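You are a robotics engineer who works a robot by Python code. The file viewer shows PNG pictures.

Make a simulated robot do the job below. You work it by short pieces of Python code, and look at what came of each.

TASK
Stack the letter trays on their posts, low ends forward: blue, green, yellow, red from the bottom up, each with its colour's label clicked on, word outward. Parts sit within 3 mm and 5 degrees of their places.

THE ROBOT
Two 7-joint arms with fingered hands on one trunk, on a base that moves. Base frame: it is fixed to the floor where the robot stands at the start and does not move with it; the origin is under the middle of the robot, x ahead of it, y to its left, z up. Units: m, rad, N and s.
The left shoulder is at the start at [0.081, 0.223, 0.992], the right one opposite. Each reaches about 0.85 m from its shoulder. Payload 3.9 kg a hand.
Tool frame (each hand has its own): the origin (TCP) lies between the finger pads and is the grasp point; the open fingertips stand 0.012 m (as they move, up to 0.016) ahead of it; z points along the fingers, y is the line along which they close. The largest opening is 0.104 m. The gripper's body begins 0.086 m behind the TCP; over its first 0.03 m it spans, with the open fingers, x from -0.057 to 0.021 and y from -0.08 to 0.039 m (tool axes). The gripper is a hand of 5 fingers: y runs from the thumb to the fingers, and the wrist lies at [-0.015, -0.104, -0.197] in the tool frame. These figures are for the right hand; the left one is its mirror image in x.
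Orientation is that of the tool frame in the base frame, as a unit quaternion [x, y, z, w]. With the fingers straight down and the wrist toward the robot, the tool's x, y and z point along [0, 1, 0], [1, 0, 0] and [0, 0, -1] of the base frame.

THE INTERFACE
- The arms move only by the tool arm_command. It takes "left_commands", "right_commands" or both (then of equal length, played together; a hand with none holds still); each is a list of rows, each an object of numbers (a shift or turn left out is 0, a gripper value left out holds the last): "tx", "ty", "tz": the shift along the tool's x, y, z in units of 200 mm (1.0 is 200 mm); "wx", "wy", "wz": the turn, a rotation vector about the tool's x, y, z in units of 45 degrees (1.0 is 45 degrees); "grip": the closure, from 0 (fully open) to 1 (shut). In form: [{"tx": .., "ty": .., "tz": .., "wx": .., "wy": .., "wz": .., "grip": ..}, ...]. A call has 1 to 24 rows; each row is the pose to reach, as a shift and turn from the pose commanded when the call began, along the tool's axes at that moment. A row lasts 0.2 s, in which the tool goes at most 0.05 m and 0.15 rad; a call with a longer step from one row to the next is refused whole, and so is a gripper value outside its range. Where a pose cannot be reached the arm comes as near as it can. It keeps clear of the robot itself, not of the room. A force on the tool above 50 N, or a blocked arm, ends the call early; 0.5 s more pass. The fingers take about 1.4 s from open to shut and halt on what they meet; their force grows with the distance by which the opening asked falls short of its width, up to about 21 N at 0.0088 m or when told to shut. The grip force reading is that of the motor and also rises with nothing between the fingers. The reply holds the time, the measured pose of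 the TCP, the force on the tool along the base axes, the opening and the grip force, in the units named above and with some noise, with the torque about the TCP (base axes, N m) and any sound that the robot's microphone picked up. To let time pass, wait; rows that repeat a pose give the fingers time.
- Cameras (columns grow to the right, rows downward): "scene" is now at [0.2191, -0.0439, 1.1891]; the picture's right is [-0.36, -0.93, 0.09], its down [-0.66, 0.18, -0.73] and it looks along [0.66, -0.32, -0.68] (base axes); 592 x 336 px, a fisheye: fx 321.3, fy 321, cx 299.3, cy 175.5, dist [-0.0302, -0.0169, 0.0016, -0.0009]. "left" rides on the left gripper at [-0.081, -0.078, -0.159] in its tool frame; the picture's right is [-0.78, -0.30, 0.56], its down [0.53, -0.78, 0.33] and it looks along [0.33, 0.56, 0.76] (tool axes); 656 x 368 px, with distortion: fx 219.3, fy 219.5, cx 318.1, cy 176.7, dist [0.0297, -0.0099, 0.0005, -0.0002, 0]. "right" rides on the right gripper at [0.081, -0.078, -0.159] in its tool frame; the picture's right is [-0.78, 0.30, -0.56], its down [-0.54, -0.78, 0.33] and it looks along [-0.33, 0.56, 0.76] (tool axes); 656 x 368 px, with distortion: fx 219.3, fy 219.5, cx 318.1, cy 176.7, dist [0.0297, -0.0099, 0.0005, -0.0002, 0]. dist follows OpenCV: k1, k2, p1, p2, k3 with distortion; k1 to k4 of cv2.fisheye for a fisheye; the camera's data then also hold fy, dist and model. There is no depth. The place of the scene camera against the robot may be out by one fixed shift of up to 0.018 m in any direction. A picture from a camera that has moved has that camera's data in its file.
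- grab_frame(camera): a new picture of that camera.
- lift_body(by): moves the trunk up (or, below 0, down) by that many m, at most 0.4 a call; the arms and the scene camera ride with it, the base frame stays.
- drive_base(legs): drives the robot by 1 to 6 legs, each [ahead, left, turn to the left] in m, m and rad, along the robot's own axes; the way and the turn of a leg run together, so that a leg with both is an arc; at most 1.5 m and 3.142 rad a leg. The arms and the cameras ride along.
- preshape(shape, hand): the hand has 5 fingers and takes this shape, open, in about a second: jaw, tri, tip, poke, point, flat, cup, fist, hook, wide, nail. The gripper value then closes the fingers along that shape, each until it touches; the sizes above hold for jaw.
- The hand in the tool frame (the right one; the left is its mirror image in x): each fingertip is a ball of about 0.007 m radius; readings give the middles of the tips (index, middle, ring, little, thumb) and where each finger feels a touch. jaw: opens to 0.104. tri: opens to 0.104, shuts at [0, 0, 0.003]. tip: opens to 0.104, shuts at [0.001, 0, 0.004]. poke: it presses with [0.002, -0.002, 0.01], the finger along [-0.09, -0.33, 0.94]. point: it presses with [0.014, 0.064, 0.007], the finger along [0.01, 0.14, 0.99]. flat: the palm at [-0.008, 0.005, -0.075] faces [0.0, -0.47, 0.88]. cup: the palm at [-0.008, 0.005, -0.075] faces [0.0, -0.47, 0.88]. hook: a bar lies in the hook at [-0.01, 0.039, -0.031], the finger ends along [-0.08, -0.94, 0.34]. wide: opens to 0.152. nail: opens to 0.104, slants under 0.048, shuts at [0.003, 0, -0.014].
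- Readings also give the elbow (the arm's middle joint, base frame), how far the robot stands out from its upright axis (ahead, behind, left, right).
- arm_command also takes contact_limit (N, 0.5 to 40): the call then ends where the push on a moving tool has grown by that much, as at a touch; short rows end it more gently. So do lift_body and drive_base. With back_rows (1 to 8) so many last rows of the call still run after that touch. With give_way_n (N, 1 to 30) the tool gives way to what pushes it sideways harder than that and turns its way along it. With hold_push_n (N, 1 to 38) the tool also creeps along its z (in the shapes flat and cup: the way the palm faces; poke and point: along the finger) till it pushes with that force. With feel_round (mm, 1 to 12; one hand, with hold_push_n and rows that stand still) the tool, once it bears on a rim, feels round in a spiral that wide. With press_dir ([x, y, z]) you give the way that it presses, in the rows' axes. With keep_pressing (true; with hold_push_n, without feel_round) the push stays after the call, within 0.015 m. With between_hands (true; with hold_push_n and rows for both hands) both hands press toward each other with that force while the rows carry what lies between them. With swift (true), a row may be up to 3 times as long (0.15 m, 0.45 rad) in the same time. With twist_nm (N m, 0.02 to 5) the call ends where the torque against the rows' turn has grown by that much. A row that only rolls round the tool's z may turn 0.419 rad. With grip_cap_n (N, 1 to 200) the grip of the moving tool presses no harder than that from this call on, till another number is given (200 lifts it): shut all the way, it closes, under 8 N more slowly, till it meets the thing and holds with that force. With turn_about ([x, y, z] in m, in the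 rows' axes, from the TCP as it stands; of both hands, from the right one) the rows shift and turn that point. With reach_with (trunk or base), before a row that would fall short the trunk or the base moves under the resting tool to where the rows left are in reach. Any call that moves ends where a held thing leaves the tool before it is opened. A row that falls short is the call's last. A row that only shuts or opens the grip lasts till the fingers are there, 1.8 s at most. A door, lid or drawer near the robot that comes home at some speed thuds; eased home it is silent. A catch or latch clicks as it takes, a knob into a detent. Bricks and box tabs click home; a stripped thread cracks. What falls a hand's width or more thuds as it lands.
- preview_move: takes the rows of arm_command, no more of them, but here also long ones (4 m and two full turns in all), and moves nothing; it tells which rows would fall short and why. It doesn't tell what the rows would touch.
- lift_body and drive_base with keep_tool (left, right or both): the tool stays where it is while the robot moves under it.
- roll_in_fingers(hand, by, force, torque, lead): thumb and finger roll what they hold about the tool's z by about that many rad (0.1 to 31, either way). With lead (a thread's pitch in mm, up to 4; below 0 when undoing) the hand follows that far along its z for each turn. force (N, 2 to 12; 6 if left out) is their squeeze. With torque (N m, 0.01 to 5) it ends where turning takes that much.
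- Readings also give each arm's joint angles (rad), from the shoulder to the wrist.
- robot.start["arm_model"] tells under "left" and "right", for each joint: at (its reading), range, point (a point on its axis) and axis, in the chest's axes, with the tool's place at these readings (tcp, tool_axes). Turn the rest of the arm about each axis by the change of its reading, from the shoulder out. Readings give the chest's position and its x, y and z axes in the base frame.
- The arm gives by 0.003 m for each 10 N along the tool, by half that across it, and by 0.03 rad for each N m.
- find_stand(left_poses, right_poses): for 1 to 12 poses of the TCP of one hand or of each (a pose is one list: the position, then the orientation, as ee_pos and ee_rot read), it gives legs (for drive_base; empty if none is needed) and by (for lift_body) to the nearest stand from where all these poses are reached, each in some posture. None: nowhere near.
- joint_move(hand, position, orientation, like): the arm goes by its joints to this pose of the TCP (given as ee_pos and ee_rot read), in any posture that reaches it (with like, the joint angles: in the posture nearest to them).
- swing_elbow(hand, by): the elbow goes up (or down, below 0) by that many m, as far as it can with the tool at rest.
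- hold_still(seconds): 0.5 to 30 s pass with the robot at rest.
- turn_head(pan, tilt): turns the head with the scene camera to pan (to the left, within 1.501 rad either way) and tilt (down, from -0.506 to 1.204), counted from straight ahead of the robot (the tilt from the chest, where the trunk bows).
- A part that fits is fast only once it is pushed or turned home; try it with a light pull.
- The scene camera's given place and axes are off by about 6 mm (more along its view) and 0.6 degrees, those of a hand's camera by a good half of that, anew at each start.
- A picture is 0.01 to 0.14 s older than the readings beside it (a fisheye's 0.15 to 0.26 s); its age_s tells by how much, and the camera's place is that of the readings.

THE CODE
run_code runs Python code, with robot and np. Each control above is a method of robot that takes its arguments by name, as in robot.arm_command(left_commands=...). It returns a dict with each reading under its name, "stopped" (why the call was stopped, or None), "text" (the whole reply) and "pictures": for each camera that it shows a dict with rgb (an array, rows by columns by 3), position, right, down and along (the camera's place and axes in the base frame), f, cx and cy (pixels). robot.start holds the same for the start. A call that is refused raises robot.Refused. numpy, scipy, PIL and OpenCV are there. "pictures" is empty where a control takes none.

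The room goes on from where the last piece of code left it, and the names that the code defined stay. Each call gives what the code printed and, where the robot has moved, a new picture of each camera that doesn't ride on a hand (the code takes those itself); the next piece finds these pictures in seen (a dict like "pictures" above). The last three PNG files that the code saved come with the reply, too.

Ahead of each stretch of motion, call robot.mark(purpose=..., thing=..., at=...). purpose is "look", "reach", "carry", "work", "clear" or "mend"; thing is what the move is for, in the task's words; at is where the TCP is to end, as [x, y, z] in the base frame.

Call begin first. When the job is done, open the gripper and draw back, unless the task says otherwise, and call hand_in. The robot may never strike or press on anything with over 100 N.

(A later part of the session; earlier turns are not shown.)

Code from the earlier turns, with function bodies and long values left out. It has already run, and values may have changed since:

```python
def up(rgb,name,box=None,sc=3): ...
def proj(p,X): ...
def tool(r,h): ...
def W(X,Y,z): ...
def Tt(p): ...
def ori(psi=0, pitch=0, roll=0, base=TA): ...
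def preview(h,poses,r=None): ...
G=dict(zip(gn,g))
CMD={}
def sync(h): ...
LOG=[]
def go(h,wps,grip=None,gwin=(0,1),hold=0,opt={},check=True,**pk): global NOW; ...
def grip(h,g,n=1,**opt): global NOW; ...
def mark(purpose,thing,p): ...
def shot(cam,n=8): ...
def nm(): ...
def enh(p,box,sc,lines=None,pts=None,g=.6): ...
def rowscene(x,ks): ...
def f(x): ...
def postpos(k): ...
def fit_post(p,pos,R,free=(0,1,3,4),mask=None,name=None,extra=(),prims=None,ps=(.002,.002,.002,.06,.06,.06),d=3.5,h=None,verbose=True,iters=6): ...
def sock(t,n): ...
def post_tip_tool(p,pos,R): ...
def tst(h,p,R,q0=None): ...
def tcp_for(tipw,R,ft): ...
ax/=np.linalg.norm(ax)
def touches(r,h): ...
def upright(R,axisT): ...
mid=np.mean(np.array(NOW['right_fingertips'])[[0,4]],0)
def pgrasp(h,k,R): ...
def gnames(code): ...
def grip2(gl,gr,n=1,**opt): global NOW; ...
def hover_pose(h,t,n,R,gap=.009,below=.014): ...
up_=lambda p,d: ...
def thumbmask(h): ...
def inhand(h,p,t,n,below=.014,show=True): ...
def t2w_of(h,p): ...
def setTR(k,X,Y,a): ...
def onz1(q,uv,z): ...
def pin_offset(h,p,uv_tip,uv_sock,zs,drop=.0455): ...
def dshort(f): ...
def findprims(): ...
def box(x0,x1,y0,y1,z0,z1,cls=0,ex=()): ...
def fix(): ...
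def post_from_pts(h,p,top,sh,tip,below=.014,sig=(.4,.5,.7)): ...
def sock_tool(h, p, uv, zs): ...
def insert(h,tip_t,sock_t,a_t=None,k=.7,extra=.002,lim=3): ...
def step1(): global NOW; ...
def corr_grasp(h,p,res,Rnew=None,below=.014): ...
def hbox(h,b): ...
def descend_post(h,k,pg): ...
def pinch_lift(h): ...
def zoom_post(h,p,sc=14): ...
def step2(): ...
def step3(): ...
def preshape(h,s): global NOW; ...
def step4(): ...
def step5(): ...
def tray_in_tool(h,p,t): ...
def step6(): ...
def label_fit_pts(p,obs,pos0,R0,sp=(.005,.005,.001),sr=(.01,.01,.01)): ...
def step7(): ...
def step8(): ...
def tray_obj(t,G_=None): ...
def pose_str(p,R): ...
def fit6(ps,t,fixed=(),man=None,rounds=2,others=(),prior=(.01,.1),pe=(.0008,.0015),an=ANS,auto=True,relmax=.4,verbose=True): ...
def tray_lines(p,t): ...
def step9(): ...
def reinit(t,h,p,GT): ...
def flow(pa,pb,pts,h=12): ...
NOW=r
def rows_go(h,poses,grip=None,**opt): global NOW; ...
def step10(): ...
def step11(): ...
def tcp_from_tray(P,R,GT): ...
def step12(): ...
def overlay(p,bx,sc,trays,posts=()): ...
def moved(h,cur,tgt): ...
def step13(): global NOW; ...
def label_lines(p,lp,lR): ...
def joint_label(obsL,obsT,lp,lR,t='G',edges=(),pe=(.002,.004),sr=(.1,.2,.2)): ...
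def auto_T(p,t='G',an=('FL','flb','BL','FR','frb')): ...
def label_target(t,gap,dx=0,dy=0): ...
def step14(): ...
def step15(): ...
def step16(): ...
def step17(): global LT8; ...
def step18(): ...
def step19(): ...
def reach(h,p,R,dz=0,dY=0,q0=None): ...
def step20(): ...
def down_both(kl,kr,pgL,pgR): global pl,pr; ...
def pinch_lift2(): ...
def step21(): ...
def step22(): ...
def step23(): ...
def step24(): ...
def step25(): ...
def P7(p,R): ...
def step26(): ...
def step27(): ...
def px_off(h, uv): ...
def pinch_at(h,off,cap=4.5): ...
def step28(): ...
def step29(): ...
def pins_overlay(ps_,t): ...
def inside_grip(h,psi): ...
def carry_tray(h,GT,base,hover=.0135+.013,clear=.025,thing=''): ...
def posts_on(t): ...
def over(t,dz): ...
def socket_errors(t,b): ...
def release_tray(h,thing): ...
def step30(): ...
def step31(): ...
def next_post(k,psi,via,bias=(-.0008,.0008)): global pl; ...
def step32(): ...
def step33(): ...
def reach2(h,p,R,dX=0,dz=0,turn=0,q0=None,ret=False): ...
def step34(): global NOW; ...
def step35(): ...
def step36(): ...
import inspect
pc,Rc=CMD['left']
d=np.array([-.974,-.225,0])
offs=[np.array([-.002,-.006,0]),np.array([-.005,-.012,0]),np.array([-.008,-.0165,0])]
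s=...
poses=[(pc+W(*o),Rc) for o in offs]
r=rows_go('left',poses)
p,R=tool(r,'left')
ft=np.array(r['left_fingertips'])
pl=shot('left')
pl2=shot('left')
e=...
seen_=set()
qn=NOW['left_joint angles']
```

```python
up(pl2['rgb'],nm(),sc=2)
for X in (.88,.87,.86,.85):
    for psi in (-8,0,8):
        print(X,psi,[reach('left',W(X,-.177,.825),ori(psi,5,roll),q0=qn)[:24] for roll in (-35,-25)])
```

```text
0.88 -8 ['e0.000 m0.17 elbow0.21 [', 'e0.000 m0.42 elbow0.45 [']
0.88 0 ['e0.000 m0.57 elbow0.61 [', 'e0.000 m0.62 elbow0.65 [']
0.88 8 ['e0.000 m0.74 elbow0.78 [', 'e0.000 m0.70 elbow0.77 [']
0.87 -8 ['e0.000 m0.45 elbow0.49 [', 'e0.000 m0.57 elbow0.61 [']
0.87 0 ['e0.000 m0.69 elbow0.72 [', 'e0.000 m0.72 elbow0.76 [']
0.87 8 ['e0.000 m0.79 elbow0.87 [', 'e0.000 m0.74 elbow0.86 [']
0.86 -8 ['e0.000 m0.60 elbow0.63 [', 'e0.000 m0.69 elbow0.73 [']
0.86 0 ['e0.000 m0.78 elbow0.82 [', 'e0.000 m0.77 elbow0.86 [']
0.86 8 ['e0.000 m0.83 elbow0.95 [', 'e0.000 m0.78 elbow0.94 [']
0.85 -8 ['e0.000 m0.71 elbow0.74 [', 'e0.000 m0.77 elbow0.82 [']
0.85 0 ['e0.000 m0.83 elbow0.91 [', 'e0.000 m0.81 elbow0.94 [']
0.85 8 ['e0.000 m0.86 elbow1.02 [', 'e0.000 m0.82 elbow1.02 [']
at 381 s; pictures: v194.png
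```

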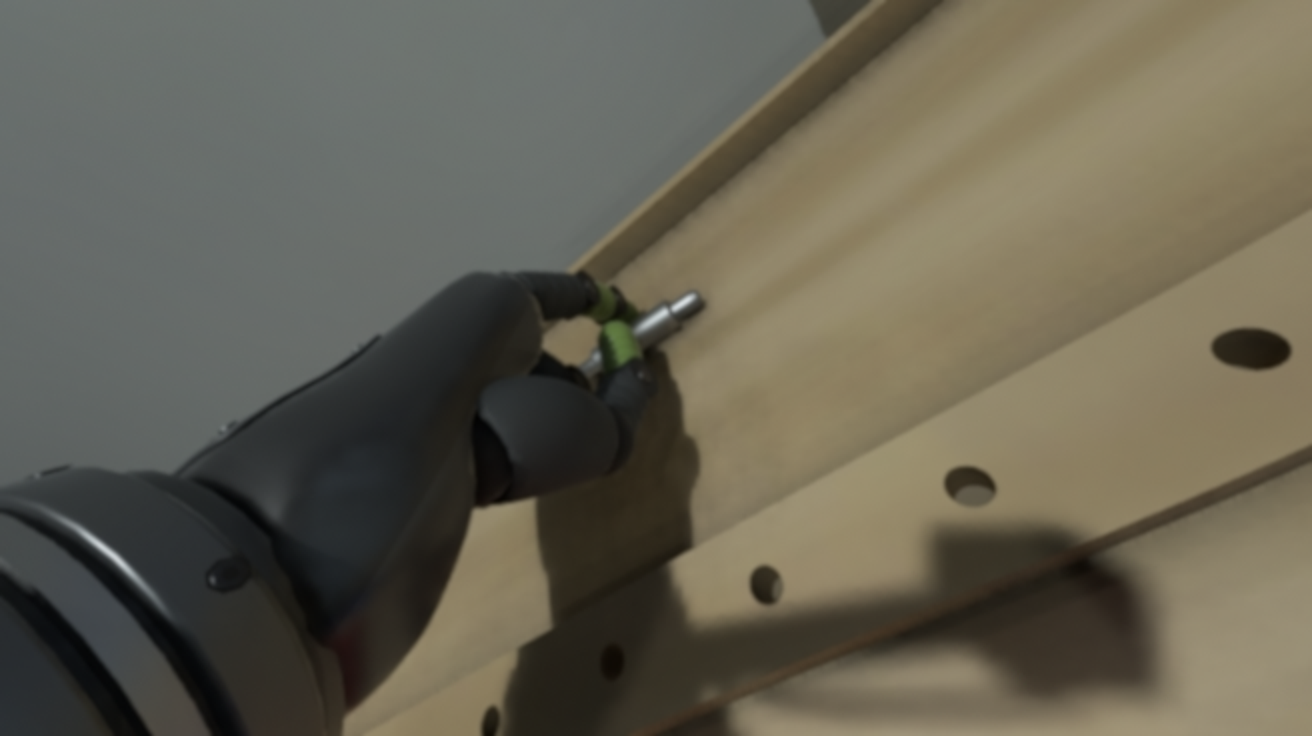

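```python
for uv in [(450,217),(600,134),(350,271)]:
    print('rack',Tt(onz1(pl2,uv,.826))*1000)
pc,Rc=CMD['left']
d=np.array([-.992,.128,0])
offs=[np.array([-.002,.002,0]),np.array([-.005,.004,0])]
s=0
for st in [.003,.004,.0045,.0045,.004,.003,.002,.0015]:
    s+=st;offs.append(np.array([-.005,.004,0])+d*s)
poses=[(pc+W(*o),Rc) for o in offs]
mark('mend','fallen post',poses[-1][0])
r=rows_go('left',poses)
p,R=tool(r,'left');ft=np.array(r['left_fingertips']);print(Tt(p+R@ft[0])*1000,r.get('left_touch'))
pl=shot('left');enh(pl,(270,115,410,225),8).save(nm())
```

```text
rack [ 792.8352 -251.6302  826.    ]
rack [ 793.2783 -317.4842  826.    ]
rack [ 793.3418 -189.1358  826.    ]
left t 383.4 T [ 823.9 -162.4  809.9] rot [ -0.1 -11.9  -3.2] F [ 0.1 -0.2  0.2] M [ 0.   -0.01  0.  ] w 0.0002 gf 0.1 elb [0.46 0.06 1.06] stop None
   > left joints allow a turn about the tool's z of: [0.349, -1.396]
[ 884.6752 -180.0386  823.0464] None
at 383 s; pictures: scene, v195.png
```

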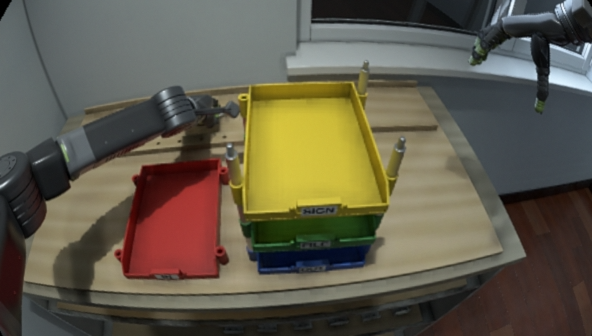

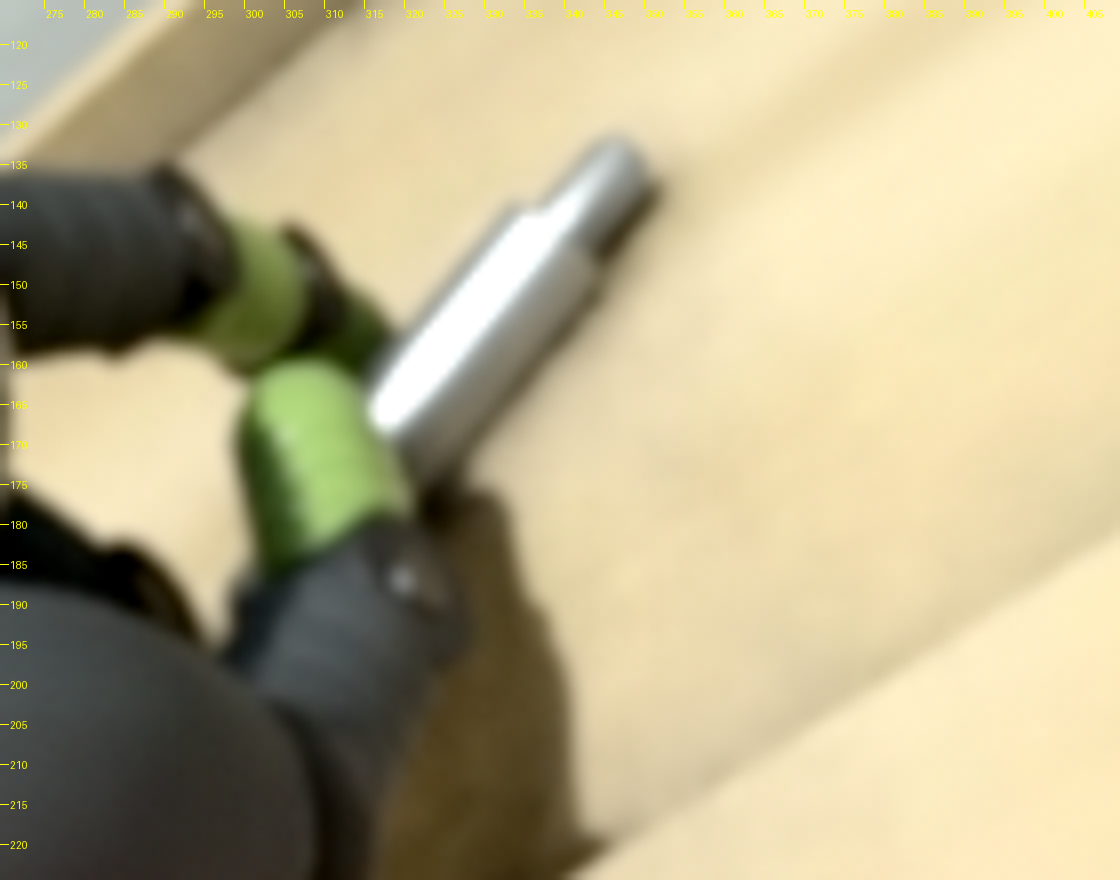

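```python
A=[Tt(onz1(pl,uv,.8212)) for uv in [(347.5,134.5),(338.8,145.2),(319,168.5)]]
for a in A: print(a*1000)
d=A[2]-A[0];d/=np.linalg.norm(d);print('yaw',np.degrees(np.arctan2(-d[0],d[1])))
print('left shoulder',(A[1]+d*.047)*1000,'pinch',(A[1]+d*.033)*1000)
```

```text
[ 879.4786 -221.0195  821.2   ]
[ 874.7615 -208.9522  821.2   ]
[ 865.212  -181.7176  821.2   ]
yaw 19.950831818221996
left shoulder [ 858.7245 -164.7728  821.2   ] pinch [ 863.5015 -177.9326  821.2   ]
at 383 s; pictures: none, as the robot has not moved
```

```python
pc,Rc=CMD['left']
Rp=ori(20,4,-35);PP=W(.8635,-.178,.8212)
ctr=np.array([0,-.001,.0033])   # pinch centre in the tool
pp=PP+np.array([0,0,.0005])-Rp@ctr
print(Tt(pp)*1000,reach('left',pp,Rp,q0=NOW['left_joint angles']))
mark('mend','fallen post',pp)
r=go('left',[(up_(pc,.03),Rc),(up_(pp,.045),Rp)],step=.02)
preshape('left','tip')
pl=shot('left');up(pl['rgb'],nm(),sc=2)
```

```text
[ 863.5616 -175.9256  824.4538] e0.000 m0.82 elbow1.03 [0.46 0.05 1.02]
left t 385.9 T [ 863.4 -176.6  870.1] rot [-33.8 -10.2  20.7] F [-0.6 -0.2 -0.5] M [-0.    0.01  0.01] w 0.0002 gf 0.0 elb [0.45 0.06 1.04] stop None
   > left joints allow a turn about the tool's z of: [0.349, -1.047]
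left t 386.8 T [ 863.6 -176.7  870.2] rot [-33.8 -10.2  20.6] F [-0.   0.1 -0.2] M [-0.01 -0.01 -0.01] w 0.0998 gf 0.1 elb [0.45 0.06 1.04] stop None
[[-0.0009, 0.059, 0.002], [0.0094, -0.005, -0.0482], [0.0247, -0.0093, -0.0575], [0.0359, -0.0103, -0.0643], [-0.0012, -0.0554, 0.0024]]
at 387 s; pictures: scene, v196.png
```

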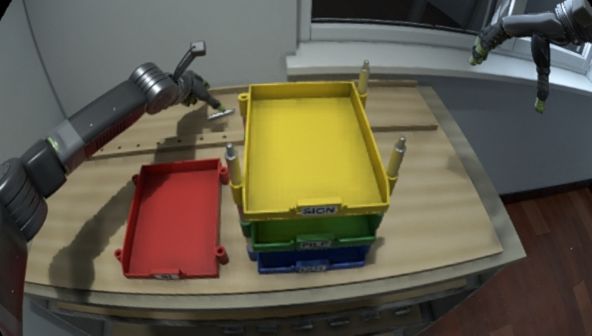

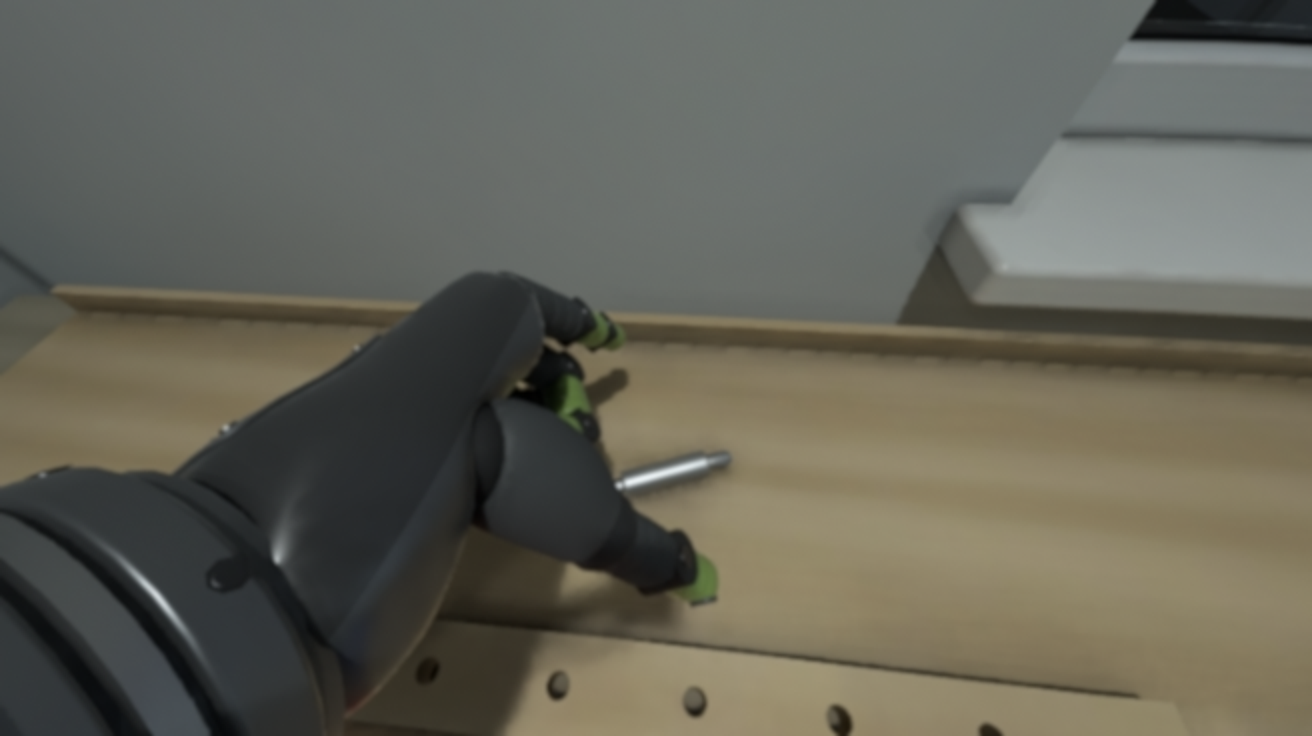

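```python
d3=W(-np.sin(np.radians(20)),np.cos(np.radians(20)),0)
uv=proj(pl,[PP-d3*.0465,PP-d3*.033,PP,PP+d3*.014]);print(uv)
enh(pl,(295,212,380,262),14,pts=uv).save(nm())
```

```text
[[364.131  228.3546]
 [352.189  231.4996]
 [322.2227 239.4433]
 [309.1471 242.9329]]
at 387 s; pictures: v197.png
```

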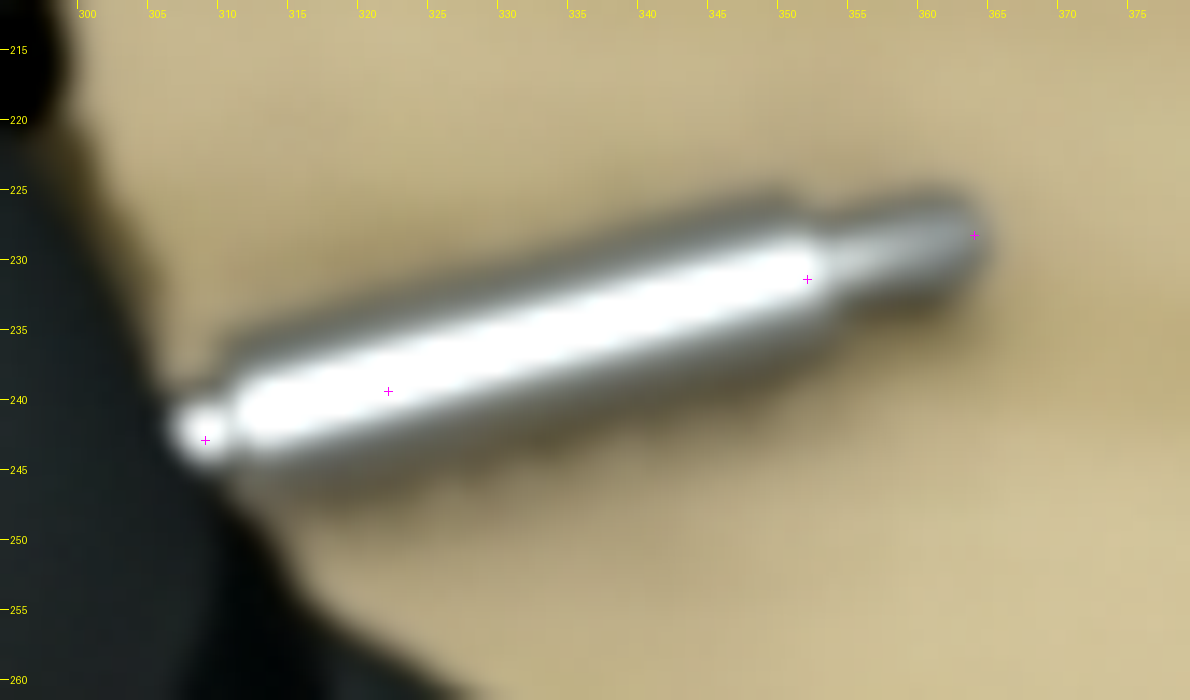

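```python
PP2=PP-d3*.002+W(.0003,0,0)
pp=PP2-Rp@ctr
mark('mend','fallen post',pp)
r=go('left',[(up_(pp,.010),Rp)],grip=.70,step=.008)
print(r['left_fingertips'])
r=go('left',[(up_(pp,-.002),Rp)],step=.003,opt=dict(contact_limit=2))
p,R=tool(r,'left');ft=np.array(r['left_fingertips']);print(Tt(p+R@ft[0])*1000,Tt(p+R@ft[4])*1000,r.get('left_touch'))
pl=shot('left');enh(pl,(280,180,380,260),12).save(nm())
```

```text
left t 388.6 T [ 864.1 -178.3  834.7] rot [-33.9 -10.2  20.6] F [-0.5 -0.3 -0.2] M [ 0.01 -0.02  0.01] w 0.0326 gf 0.0 elb [0.46 0.05 1.02] stop None
   > left joints allow a turn about the tool's z of: [0.349, -1.047]
[[-0.0009, 0.0215, 0.0042], [0.0088, -0.0038, -0.0488], [0.0251, -0.0077, -0.0567], [0.0356, -0.0079, -0.0628], [0.0004, -0.0248, 0.0031]]
left t 390.3 T [ 863.  -178.4  826.4] rot [-33.9 -10.2  20.6] F [-0.2 -0.7  1.1] M [0.01 0.06 0.  ] w 0.0323 gf 0.1 elb [0.45 0.05 1.02] stop stopped in row 6 (left hand): the force on the tool changed by as much as was asked; the commanded pose now lies on the row's line, as far along as the tool got
   > left_touch: [-, -, -, -, [0.0054, -0.0262, 0.0117]]
   > left joints allow a turn about the tool's z of: [0.349, -1.047]
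   > stopped in row 6 (left hand): the force on the tool changed by as much as was asked; the commanded pose now lies on the row's line, as far along as the tool got
[ 885.839  -170.9949  824.65  ] [ 841.8959 -189.5634  823.2566] [None, None, None, None, [0.0054, -0.0262, 0.0117]]
at 390 s; pictures: scene, v198.png
```

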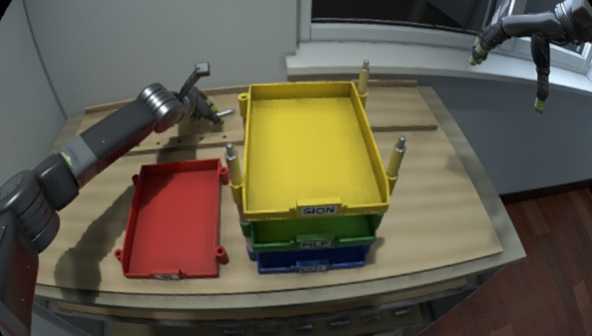

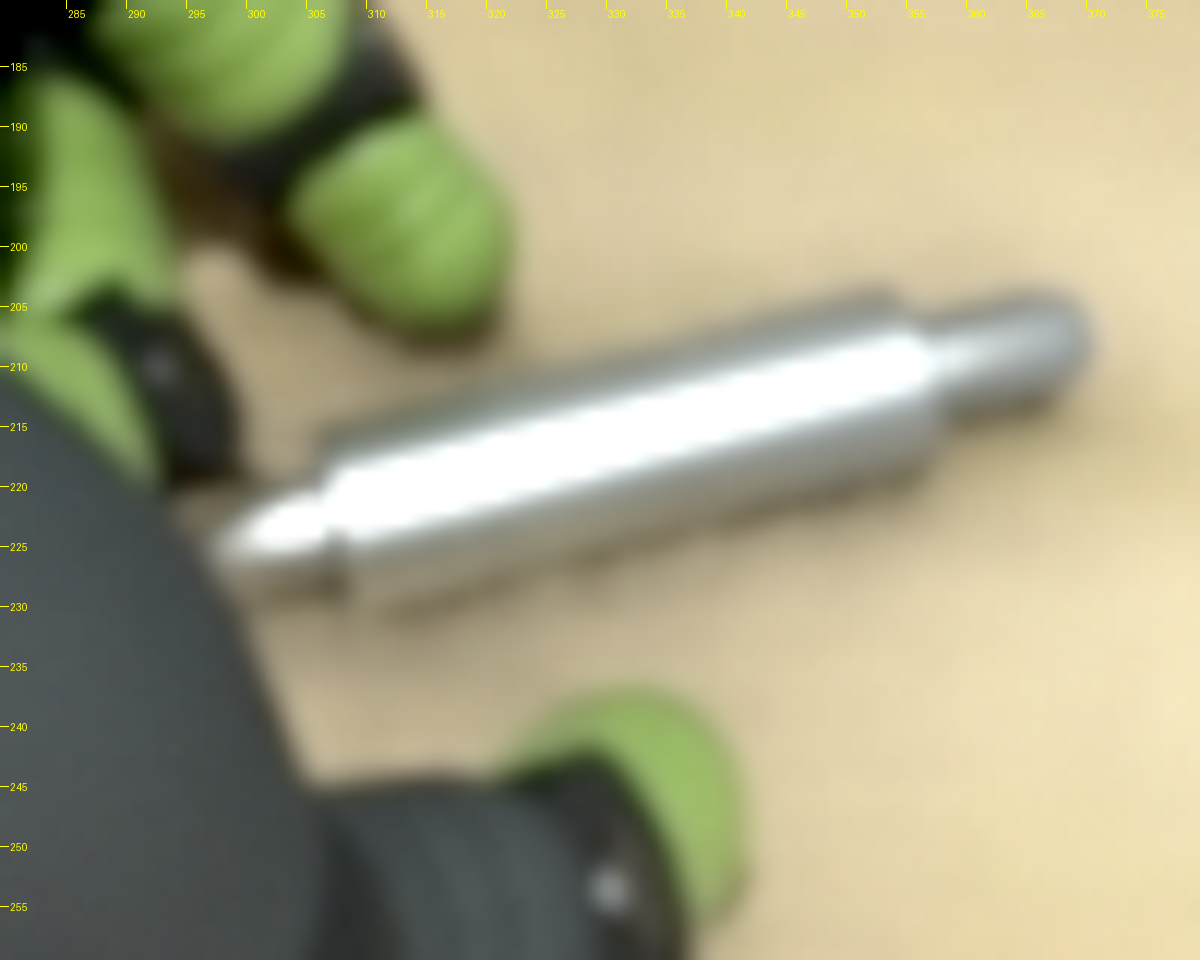

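```python
A=[onz1(pl,uv,.8212) for uv in [(307.5,223.2),(356,211.5),(369.5,208)]]
print([Tt(a)*1000 for a in A]);print('in tool',[post_tip_tool(a,p,R)*1000 for a in A])
ax=(A[1]-A[0]);ax/=np.linalg.norm(ax)
mid=p+R@np.array([0,-.0017,.0035]);e=(A[0]-mid);e-=ax*(e@ax);print('off',Tt(e)*1000,'from shoulder',(mid-A[0])@ax)
pc,Rc=CMD['left'];print(Tt(pc)*1000)
```

```text
[array([ 859.6066, -167.5297,  821.2   ]), array([ 874.5699, -210.1589,  821.2   ]), array([ 879.1729, -222.4801,  821.2   ])]
Traceback (most recent call last):
  File "code203", line 2, in <module>
    print([Tt(a)*1000 for a in A]);print('in tool',[post_tip_tool(a,p,R)*1000 for a in A])
                                                    ~~~~~~~~~~~~~^^^^^^^
  File "code65", line 6, in post_tip_tool
    q=cal(p);tc=toolcam(p['cam']);M=Rof(tc)@Rof(q).T;return tc['position']+M@(pos-q['position']),M@R
  File "code16", line 11, in cal
    q=dict(p); R=Rof(p); c=C[p['cam']]; e=p.get('e',np.zeros(6)) if e is None else e
TypeError: cannot convert dictionary update sequence element #0 to a sequence
at 390 s; pictures: none, as the robot has not moved
```

```python
print('in tool',[post_tip_tool(pl,a,np.eye(3))[0]*1000 for a in A])
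ax=(A[1]-A[0]);ax/=np.linalg.norm(ax)
mid=p+R@np.array([0,-.0017,.0035]);e=(A[0]-mid);e-=ax*(e@ax);print('off',Tt(e)*1000,'from shoulder',(mid-A[0])@ax)
pc,Rc=CMD['left'];print(Tt(pc)*1000)
```

```text
in tool [array([12.9112,  0.3447, -2.808 ]), array([-24.1255,  -2.0623,  22.9531]), array([-34.9082,  -2.5013,  30.4724])]
off [ 1.7224  0.6046 -2.236 ] from shoulder 0.01345465318997299
[ 862.982  -178.3918  826.4   ]
at 390 s; pictures: none, as the robot has not moved
```

```python
R1=ori(19.7,1,-35);th=np.array([0.0004,-.0248,.0031])
p1=pc+Rc@th-R1@th+W(.001,.0003,0)+np.array([0,0,-.0003])
mark('mend','fallen post',p1)
rows_go('left',[(p1,R1)]*2,grip=[.75,.79])
r=grip('left',1.,1,grip_cap_n=4.5)
print(r['left_fingertips'])
pl=shot('left');enh(pl,(280,180,380,260),12).save(nm())
```

```text
left t 391.8 T [ 865.7 -179.   824.1] rot [-34.5  -6.8  19.6] F [0.2 0.6 1.1] M [ 0.01 -0.03  0.01] w 0.022 gf 0.0 elb [0.46 0.05 1.02] stop None
   > left_touch: [-, -, -, -, [0.0043, -0.0188, 0.0112]]
   > left joints allow a turn about the tool's z of: [0.349, -0.873]
left t 393.2 T [ 865.6 -179.1  824.1] rot [-34.5  -6.8  19.6] F [-0.1  0.6  2.1] M [0.02 0.02 0.02] w 0.0096 gf 2.8 elb [0.46 0.05 1.02] stop None
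   > left_mean force: [-0.16, 0.23, 1.29]
   > left_touch: [[0.0001, 0.0062, 0.0053], -, -, -, [0.0011, -0.0074, 0.0047]]
   > right_mean force: [0.18, 0.08, 0.09]
   > left joints allow a turn about the tool's z of: [0.349, -0.873]
   tips [[-0.0012, 0.0111, 0.0043], [0.0076, -0.0042, -0.0506], [0.0252, -0.0069, -0.0586], [0.0361, -0.0083, -0.0658], [-0.001, -0.0141, 0.0028]]
[[-0.0012, 0.0111, 0.0043], [0.0076, -0.0042, -0.0506], [0.0252, -0.0069, -0.0586], [0.0361, -0.0083, -0.0658], [-0.001, -0.0141, 0.0028]]
at 393 s; pictures: scene, v199.png
```

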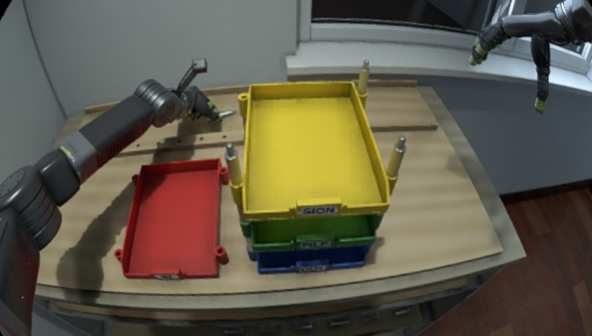

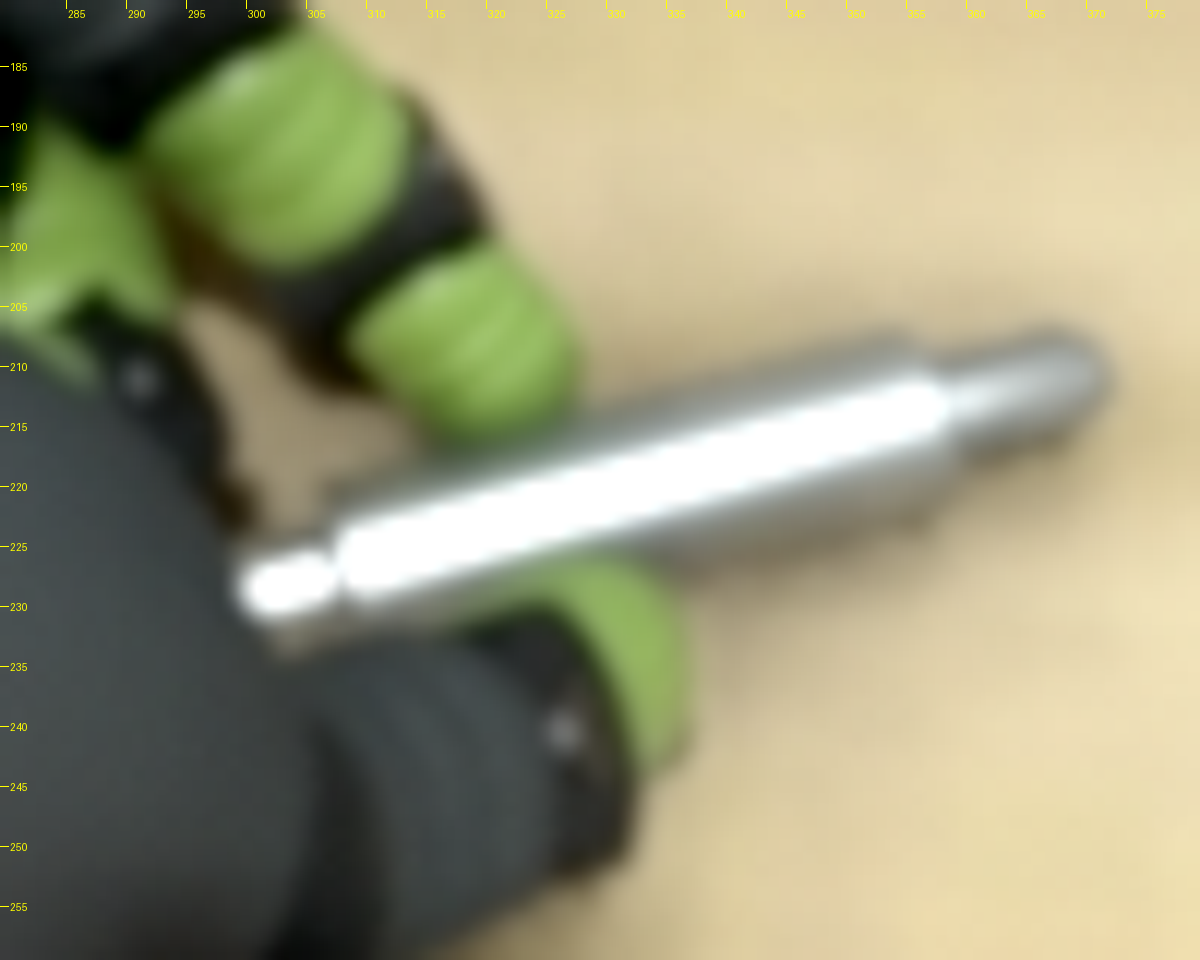

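```python
pc,Rc=CMD['left']
mark('mend','fallen post',up_(pc,.03))
r=go('left',[(up_(pc,.03),Rc)],step=.008)
print(r['left_fingertips'])
pl=shot('left');enh(pl,(280,180,380,260),12).save(nm())
```

```text
left t 394.5 T [ 866.8 -178.3  838.1] rot [-34.5  -6.8  19.6] F [0.4 0.9 0.4] M [ 0.03 -0.01 -0.02] w 0.0 gf 2.2 elb [0.46 0.05 1.03] stop stopped in row 5 (left hand): the held thing left the tool; the commanded pose is now the measured one
   > left joints allow a turn about the tool's z of: [0.349, -0.873]
   > stopped in row 5 (left hand): the held thing left the tool; the commanded pose is now the measured one
[[-0.0019, 0.0045, 0.0037], [0.0085, -0.0037, -0.0469], [0.0248, -0.0074, -0.056], [0.0371, -0.0085, -0.0622], [0.0006, -0.0082, 0.0031]]
at 394 s; pictures: scene, v200.png
```

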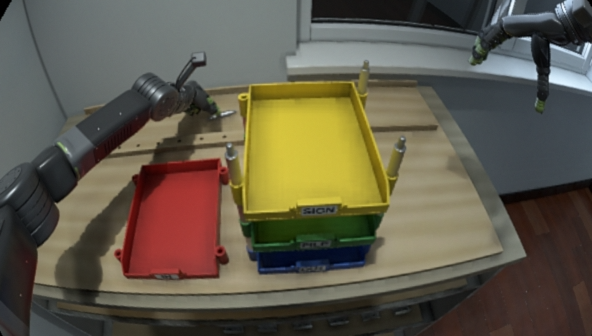

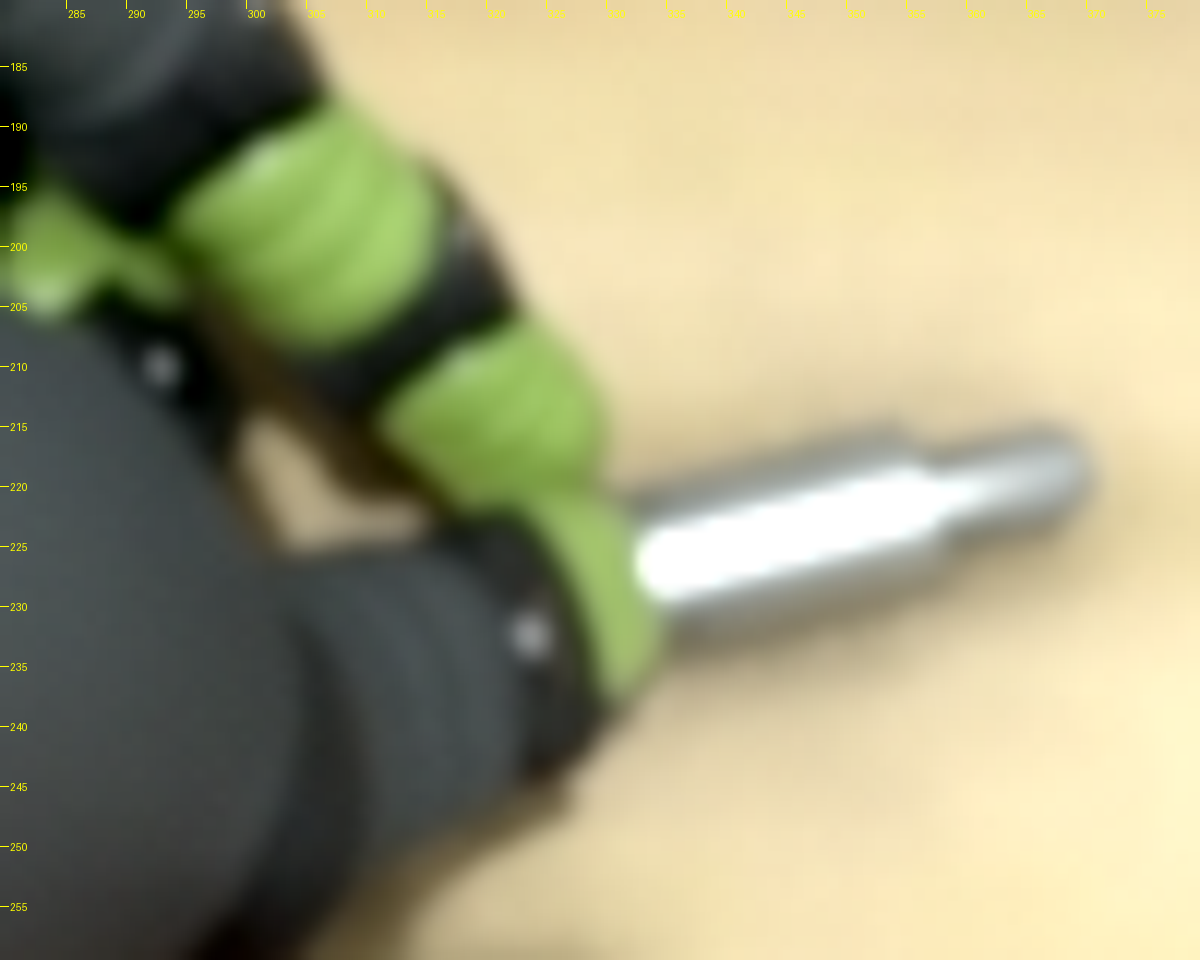

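```python
import linecache,re
ks=sorted([k for k in linecache.cache if re.match(r'code\d+$',k)],key=lambda k:int(k[4:]))
print(len(ks),ks[0],ks[-1])
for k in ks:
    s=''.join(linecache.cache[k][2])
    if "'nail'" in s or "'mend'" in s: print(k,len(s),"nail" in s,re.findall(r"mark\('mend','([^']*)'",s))
print(set((r_.get('left_shape'),r_.get('right_shape')) for r_ in LOG))
```

```text
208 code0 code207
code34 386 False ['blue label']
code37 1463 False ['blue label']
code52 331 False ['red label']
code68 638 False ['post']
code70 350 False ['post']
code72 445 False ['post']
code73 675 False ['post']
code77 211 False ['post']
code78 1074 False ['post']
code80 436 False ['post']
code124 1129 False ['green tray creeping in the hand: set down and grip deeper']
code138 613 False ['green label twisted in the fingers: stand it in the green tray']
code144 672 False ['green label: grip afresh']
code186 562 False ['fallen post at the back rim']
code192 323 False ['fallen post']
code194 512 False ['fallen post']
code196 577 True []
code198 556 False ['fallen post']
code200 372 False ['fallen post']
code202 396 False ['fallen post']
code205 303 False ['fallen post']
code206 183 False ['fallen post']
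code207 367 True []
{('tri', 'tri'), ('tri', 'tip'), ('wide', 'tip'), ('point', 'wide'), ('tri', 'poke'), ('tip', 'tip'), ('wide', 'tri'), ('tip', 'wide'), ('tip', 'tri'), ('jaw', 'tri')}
at 394 s; pictures: none, as the robot has not moved
```

```python
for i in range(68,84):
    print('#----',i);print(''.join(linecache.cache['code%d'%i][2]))
for r_ in LOG:
    if 95<r_['clock']<175 and (r_.get('right_touch') is not None) and r_['right_shape'] in('tip','tri'):
        p_,R_=tool(r_,'right')
        if p_[2]<.87: print(r_['clock'],r_['right_shape'],(Tt(p_)*1000).round(1),r_['right_width'],r_['right_gripper_force'],r_['right_touch'])
```

```text
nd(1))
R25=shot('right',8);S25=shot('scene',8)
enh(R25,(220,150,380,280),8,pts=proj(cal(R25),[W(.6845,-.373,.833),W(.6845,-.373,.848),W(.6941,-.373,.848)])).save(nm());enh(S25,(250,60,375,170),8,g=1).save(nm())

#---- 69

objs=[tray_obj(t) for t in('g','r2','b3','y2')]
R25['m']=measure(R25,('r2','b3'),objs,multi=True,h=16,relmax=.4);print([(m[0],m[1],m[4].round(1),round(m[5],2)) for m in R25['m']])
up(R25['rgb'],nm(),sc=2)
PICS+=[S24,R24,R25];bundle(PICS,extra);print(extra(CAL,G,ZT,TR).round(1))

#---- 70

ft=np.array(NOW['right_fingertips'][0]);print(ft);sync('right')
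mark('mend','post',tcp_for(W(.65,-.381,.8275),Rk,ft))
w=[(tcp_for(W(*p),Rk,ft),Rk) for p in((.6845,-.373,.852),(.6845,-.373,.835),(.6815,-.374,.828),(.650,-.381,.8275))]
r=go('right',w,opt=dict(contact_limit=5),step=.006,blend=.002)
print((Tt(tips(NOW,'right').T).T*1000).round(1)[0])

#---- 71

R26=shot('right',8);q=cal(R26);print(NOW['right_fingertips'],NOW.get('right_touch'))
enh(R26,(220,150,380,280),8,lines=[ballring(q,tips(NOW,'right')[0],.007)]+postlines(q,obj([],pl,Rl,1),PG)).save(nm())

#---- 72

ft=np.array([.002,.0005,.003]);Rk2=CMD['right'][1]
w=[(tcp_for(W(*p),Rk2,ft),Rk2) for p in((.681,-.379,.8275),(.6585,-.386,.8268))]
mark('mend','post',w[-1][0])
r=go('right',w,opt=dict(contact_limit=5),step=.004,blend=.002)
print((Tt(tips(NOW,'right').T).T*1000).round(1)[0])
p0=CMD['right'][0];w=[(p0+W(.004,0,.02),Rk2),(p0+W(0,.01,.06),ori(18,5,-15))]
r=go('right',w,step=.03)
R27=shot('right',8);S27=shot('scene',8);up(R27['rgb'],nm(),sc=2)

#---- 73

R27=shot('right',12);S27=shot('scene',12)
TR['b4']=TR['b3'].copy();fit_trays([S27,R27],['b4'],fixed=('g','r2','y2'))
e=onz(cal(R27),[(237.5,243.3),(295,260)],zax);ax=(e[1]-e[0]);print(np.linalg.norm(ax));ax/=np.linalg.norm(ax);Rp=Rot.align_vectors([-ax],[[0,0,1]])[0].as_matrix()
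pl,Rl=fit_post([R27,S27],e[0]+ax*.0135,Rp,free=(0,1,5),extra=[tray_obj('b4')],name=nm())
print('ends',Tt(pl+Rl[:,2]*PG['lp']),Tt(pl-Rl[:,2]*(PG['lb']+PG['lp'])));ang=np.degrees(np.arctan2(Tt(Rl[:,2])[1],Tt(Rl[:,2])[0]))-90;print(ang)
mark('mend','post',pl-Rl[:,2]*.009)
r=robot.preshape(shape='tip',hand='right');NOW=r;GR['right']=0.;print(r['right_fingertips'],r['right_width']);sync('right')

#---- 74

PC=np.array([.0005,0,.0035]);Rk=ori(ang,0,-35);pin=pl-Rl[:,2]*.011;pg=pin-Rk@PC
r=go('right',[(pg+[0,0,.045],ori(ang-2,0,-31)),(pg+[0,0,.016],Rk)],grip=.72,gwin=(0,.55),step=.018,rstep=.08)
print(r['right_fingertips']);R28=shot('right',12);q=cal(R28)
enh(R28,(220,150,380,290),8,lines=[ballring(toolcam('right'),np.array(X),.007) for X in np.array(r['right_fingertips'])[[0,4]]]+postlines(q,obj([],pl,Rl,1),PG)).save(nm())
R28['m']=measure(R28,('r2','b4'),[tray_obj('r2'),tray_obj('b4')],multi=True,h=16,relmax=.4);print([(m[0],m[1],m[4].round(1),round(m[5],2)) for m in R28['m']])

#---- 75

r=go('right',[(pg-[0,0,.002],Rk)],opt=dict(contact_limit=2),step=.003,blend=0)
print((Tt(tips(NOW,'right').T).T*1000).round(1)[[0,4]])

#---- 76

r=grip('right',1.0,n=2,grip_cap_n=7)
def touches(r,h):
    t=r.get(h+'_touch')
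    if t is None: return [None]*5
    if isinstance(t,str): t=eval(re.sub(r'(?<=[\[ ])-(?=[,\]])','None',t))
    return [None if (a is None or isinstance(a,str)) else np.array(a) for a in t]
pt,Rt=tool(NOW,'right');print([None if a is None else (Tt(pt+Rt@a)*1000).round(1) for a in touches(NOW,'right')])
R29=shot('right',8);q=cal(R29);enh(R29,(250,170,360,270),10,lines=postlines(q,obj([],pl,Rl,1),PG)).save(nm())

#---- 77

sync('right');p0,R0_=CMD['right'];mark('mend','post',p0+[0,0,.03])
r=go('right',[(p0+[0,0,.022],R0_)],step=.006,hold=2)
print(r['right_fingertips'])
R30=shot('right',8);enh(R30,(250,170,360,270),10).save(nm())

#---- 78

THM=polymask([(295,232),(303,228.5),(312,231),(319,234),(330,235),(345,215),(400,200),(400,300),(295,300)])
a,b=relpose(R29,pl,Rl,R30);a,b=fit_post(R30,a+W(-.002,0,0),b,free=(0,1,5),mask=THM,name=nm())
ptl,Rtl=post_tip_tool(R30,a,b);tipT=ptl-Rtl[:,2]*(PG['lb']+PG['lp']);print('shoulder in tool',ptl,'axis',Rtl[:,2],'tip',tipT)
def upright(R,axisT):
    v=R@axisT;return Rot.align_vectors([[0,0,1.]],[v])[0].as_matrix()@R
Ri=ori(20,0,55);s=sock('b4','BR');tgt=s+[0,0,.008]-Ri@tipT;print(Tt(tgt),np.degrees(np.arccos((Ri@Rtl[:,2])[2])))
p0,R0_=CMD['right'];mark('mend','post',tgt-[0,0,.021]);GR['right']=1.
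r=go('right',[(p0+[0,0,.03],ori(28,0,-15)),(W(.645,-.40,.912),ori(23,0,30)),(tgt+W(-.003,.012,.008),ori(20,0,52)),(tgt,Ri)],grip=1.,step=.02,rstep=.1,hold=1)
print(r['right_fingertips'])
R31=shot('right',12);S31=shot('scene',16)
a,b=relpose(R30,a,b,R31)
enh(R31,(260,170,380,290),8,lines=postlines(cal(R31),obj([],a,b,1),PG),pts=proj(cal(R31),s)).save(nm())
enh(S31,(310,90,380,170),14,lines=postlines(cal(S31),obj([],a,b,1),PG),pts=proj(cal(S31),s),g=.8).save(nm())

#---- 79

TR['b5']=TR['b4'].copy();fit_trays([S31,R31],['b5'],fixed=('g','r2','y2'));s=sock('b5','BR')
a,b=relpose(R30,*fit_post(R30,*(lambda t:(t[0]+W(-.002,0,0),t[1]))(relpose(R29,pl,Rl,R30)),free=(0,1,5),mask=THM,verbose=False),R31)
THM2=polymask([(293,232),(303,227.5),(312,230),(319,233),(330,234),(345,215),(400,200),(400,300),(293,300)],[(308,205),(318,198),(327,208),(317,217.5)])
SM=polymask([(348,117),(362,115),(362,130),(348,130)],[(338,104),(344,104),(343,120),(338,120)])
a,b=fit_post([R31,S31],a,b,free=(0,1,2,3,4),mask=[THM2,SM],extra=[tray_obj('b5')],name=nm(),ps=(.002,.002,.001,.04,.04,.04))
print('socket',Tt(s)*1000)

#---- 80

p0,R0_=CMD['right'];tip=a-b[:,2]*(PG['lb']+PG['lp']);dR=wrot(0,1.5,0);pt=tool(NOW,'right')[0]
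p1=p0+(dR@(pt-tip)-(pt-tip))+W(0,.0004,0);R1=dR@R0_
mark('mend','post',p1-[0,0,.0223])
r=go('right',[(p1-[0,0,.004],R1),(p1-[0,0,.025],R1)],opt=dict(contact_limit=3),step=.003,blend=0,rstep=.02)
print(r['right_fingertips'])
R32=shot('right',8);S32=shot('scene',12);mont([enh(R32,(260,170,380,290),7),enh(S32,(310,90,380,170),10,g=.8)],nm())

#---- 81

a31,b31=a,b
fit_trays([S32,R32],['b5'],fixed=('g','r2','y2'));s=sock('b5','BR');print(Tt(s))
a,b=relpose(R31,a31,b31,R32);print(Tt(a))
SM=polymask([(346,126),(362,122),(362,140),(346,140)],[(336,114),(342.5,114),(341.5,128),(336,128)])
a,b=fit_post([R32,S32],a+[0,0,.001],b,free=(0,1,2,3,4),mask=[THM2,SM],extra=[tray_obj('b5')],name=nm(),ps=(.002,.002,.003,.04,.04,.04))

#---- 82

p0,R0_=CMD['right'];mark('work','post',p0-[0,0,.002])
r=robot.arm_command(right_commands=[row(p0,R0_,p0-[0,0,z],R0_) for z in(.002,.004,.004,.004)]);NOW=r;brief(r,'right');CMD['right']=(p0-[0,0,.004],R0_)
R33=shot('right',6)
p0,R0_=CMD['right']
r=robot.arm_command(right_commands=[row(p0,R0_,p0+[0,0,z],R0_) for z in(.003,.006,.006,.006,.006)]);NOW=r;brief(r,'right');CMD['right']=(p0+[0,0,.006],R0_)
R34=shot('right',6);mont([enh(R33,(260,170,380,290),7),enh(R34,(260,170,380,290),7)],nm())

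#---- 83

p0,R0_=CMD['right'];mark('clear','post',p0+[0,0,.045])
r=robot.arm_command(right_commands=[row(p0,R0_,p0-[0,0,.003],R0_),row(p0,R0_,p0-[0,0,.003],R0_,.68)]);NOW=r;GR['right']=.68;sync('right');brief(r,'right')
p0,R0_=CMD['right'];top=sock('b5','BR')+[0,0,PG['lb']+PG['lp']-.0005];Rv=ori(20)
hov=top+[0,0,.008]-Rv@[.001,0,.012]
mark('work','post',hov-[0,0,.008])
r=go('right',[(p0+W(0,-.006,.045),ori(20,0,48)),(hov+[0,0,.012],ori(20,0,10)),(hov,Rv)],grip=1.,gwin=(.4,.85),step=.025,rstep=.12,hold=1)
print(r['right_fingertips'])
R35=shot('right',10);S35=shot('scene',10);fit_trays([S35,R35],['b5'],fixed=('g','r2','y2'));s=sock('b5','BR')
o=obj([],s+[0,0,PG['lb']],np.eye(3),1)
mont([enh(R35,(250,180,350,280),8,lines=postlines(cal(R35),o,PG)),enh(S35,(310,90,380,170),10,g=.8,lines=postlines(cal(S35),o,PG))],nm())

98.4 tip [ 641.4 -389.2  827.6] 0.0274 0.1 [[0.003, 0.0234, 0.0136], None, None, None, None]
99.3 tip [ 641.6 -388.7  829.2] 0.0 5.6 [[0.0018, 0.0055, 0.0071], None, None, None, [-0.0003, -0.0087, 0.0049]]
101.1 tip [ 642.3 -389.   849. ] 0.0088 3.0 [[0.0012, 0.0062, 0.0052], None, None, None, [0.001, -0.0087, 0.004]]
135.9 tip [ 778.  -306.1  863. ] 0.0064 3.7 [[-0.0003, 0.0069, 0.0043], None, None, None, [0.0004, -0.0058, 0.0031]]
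at 394 s; pictures: none, as the robot has not moved
```

```python
print({k:np.round(v,4) for k,v in G.items()} if isinstance(G,dict) else G)
for roll in (70,80,90):
    for psi in (-105,-120,-135,-150):
        print('ins',roll,psi,reach('left',W(.666,-.268,1.04),ori(psi,0,roll)))
sync('left');pc,Rc=CMD['left']
Rn=ori(19.5,0,-15);p1=W(.8675,-.183,.851)
print(reach('left',W(.8675,-.183,.815),Rn,q0=NOW['left_joint angles']))
```

```text
{'sx': np.float64(0.085), 'sy': np.float64(0.0919), 'hs': np.float64(0.0331), 'wy': np.float64(0.0848), 'xf': np.float64(-0.1178), 'xb': np.float64(0.1178), 'hw': np.float64(0.0338), 'hf': np.float64(0.0159), 't': np.float64(0.0029), 'tf': np.float64(0.003), 'ro': np.float64(0.009), 'ri': np.float64(0.0045), 'xs': np.float64(-0.0985), 'ny': np.float64(0.029), 'nw': np.float64(0.006), 'nh': np.float64(0.002)}
ins 70 -105 e0.000 m0.46 elbow2.05 [0.4  0.16 1.13]
ins 70 -120 e0.000 m0.62 elbow1.90 [0.4  0.14 1.01]
ins 70 -135 e0.000 m0.83 elbow1.68 [0.41 0.09 0.96]
ins 70 -150 e0.000 m0.55 elbow1.42 [0.43 0.05 0.96]
ins 80 -105 e0.000 m0.42 elbow2.09 [0.4  0.17 1.08]
ins 80 -120 e0.000 m0.58 elbow1.94 [0.39 0.17 1.14]
ins 80 -135 e0.000 m0.68 elbow1.72 [0.4  0.16 1.15]
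ins 80 -150 e0.000 m0.57 elbow1.45 [0.42 0.04 0.93]
ins 90 -105 e0.000 m0.41 elbow2.10 [0.39 0.16 1.03]
ins 90 -120 e0.000 m0.57 elbow1.94 [0.39 0.18 1.07]
ins 90 -135 e0.000 m0.79 elbow1.72 [0.4  0.17 1.1 ]
ins 90 -150 e0.000 m0.84 elbow1.45 [0.42 0.14 1.1 ]
e0.000 m0.60 elbow0.74 [ 0.48 -0.02  1.05]
at 394 s; pictures: none, as the robot has not moved
```

```python
mark('mend','fallen post',W(.8675,-.183,.822))
r=go('left',[(p1,Rn)],step=.015,rstep=.1)
preshape('left','nail')
pl=shot('left');enh(pl,(290,195,390,265),12).save(nm())
```

```text
left t 396.0 T [ 866.5 -182.9  851. ] rot [-14.8  -2.6  19.7] F [ 0.4  0.9 -0.1] M [-0.01 -0.03  0.  ] w 0.0 gf 4.2 elb [ 0.48 -0.01  1.06] stop None
   > left joints allow a turn about the tool's z of: [0.873, -0.524]
left t 396.9 T [ 866.6 -183.3  851. ] rot [-14.5  -2.7  19.7] F [ 0.2  0.2 -1. ] M [-0.    0.01 -0.01] w 0.0986 gf 0.0 elb [ 0.48 -0.01  1.06] stop None
[[0.0009, 0.0567, 0.0028], [0.0081, -0.0032, -0.0482], [0.0254, -0.0067, -0.0586], [0.035, -0.008, -0.0638], [0.0003, -0.0568, 0.0017]]
at 397 s; pictures: scene, v201.png
```

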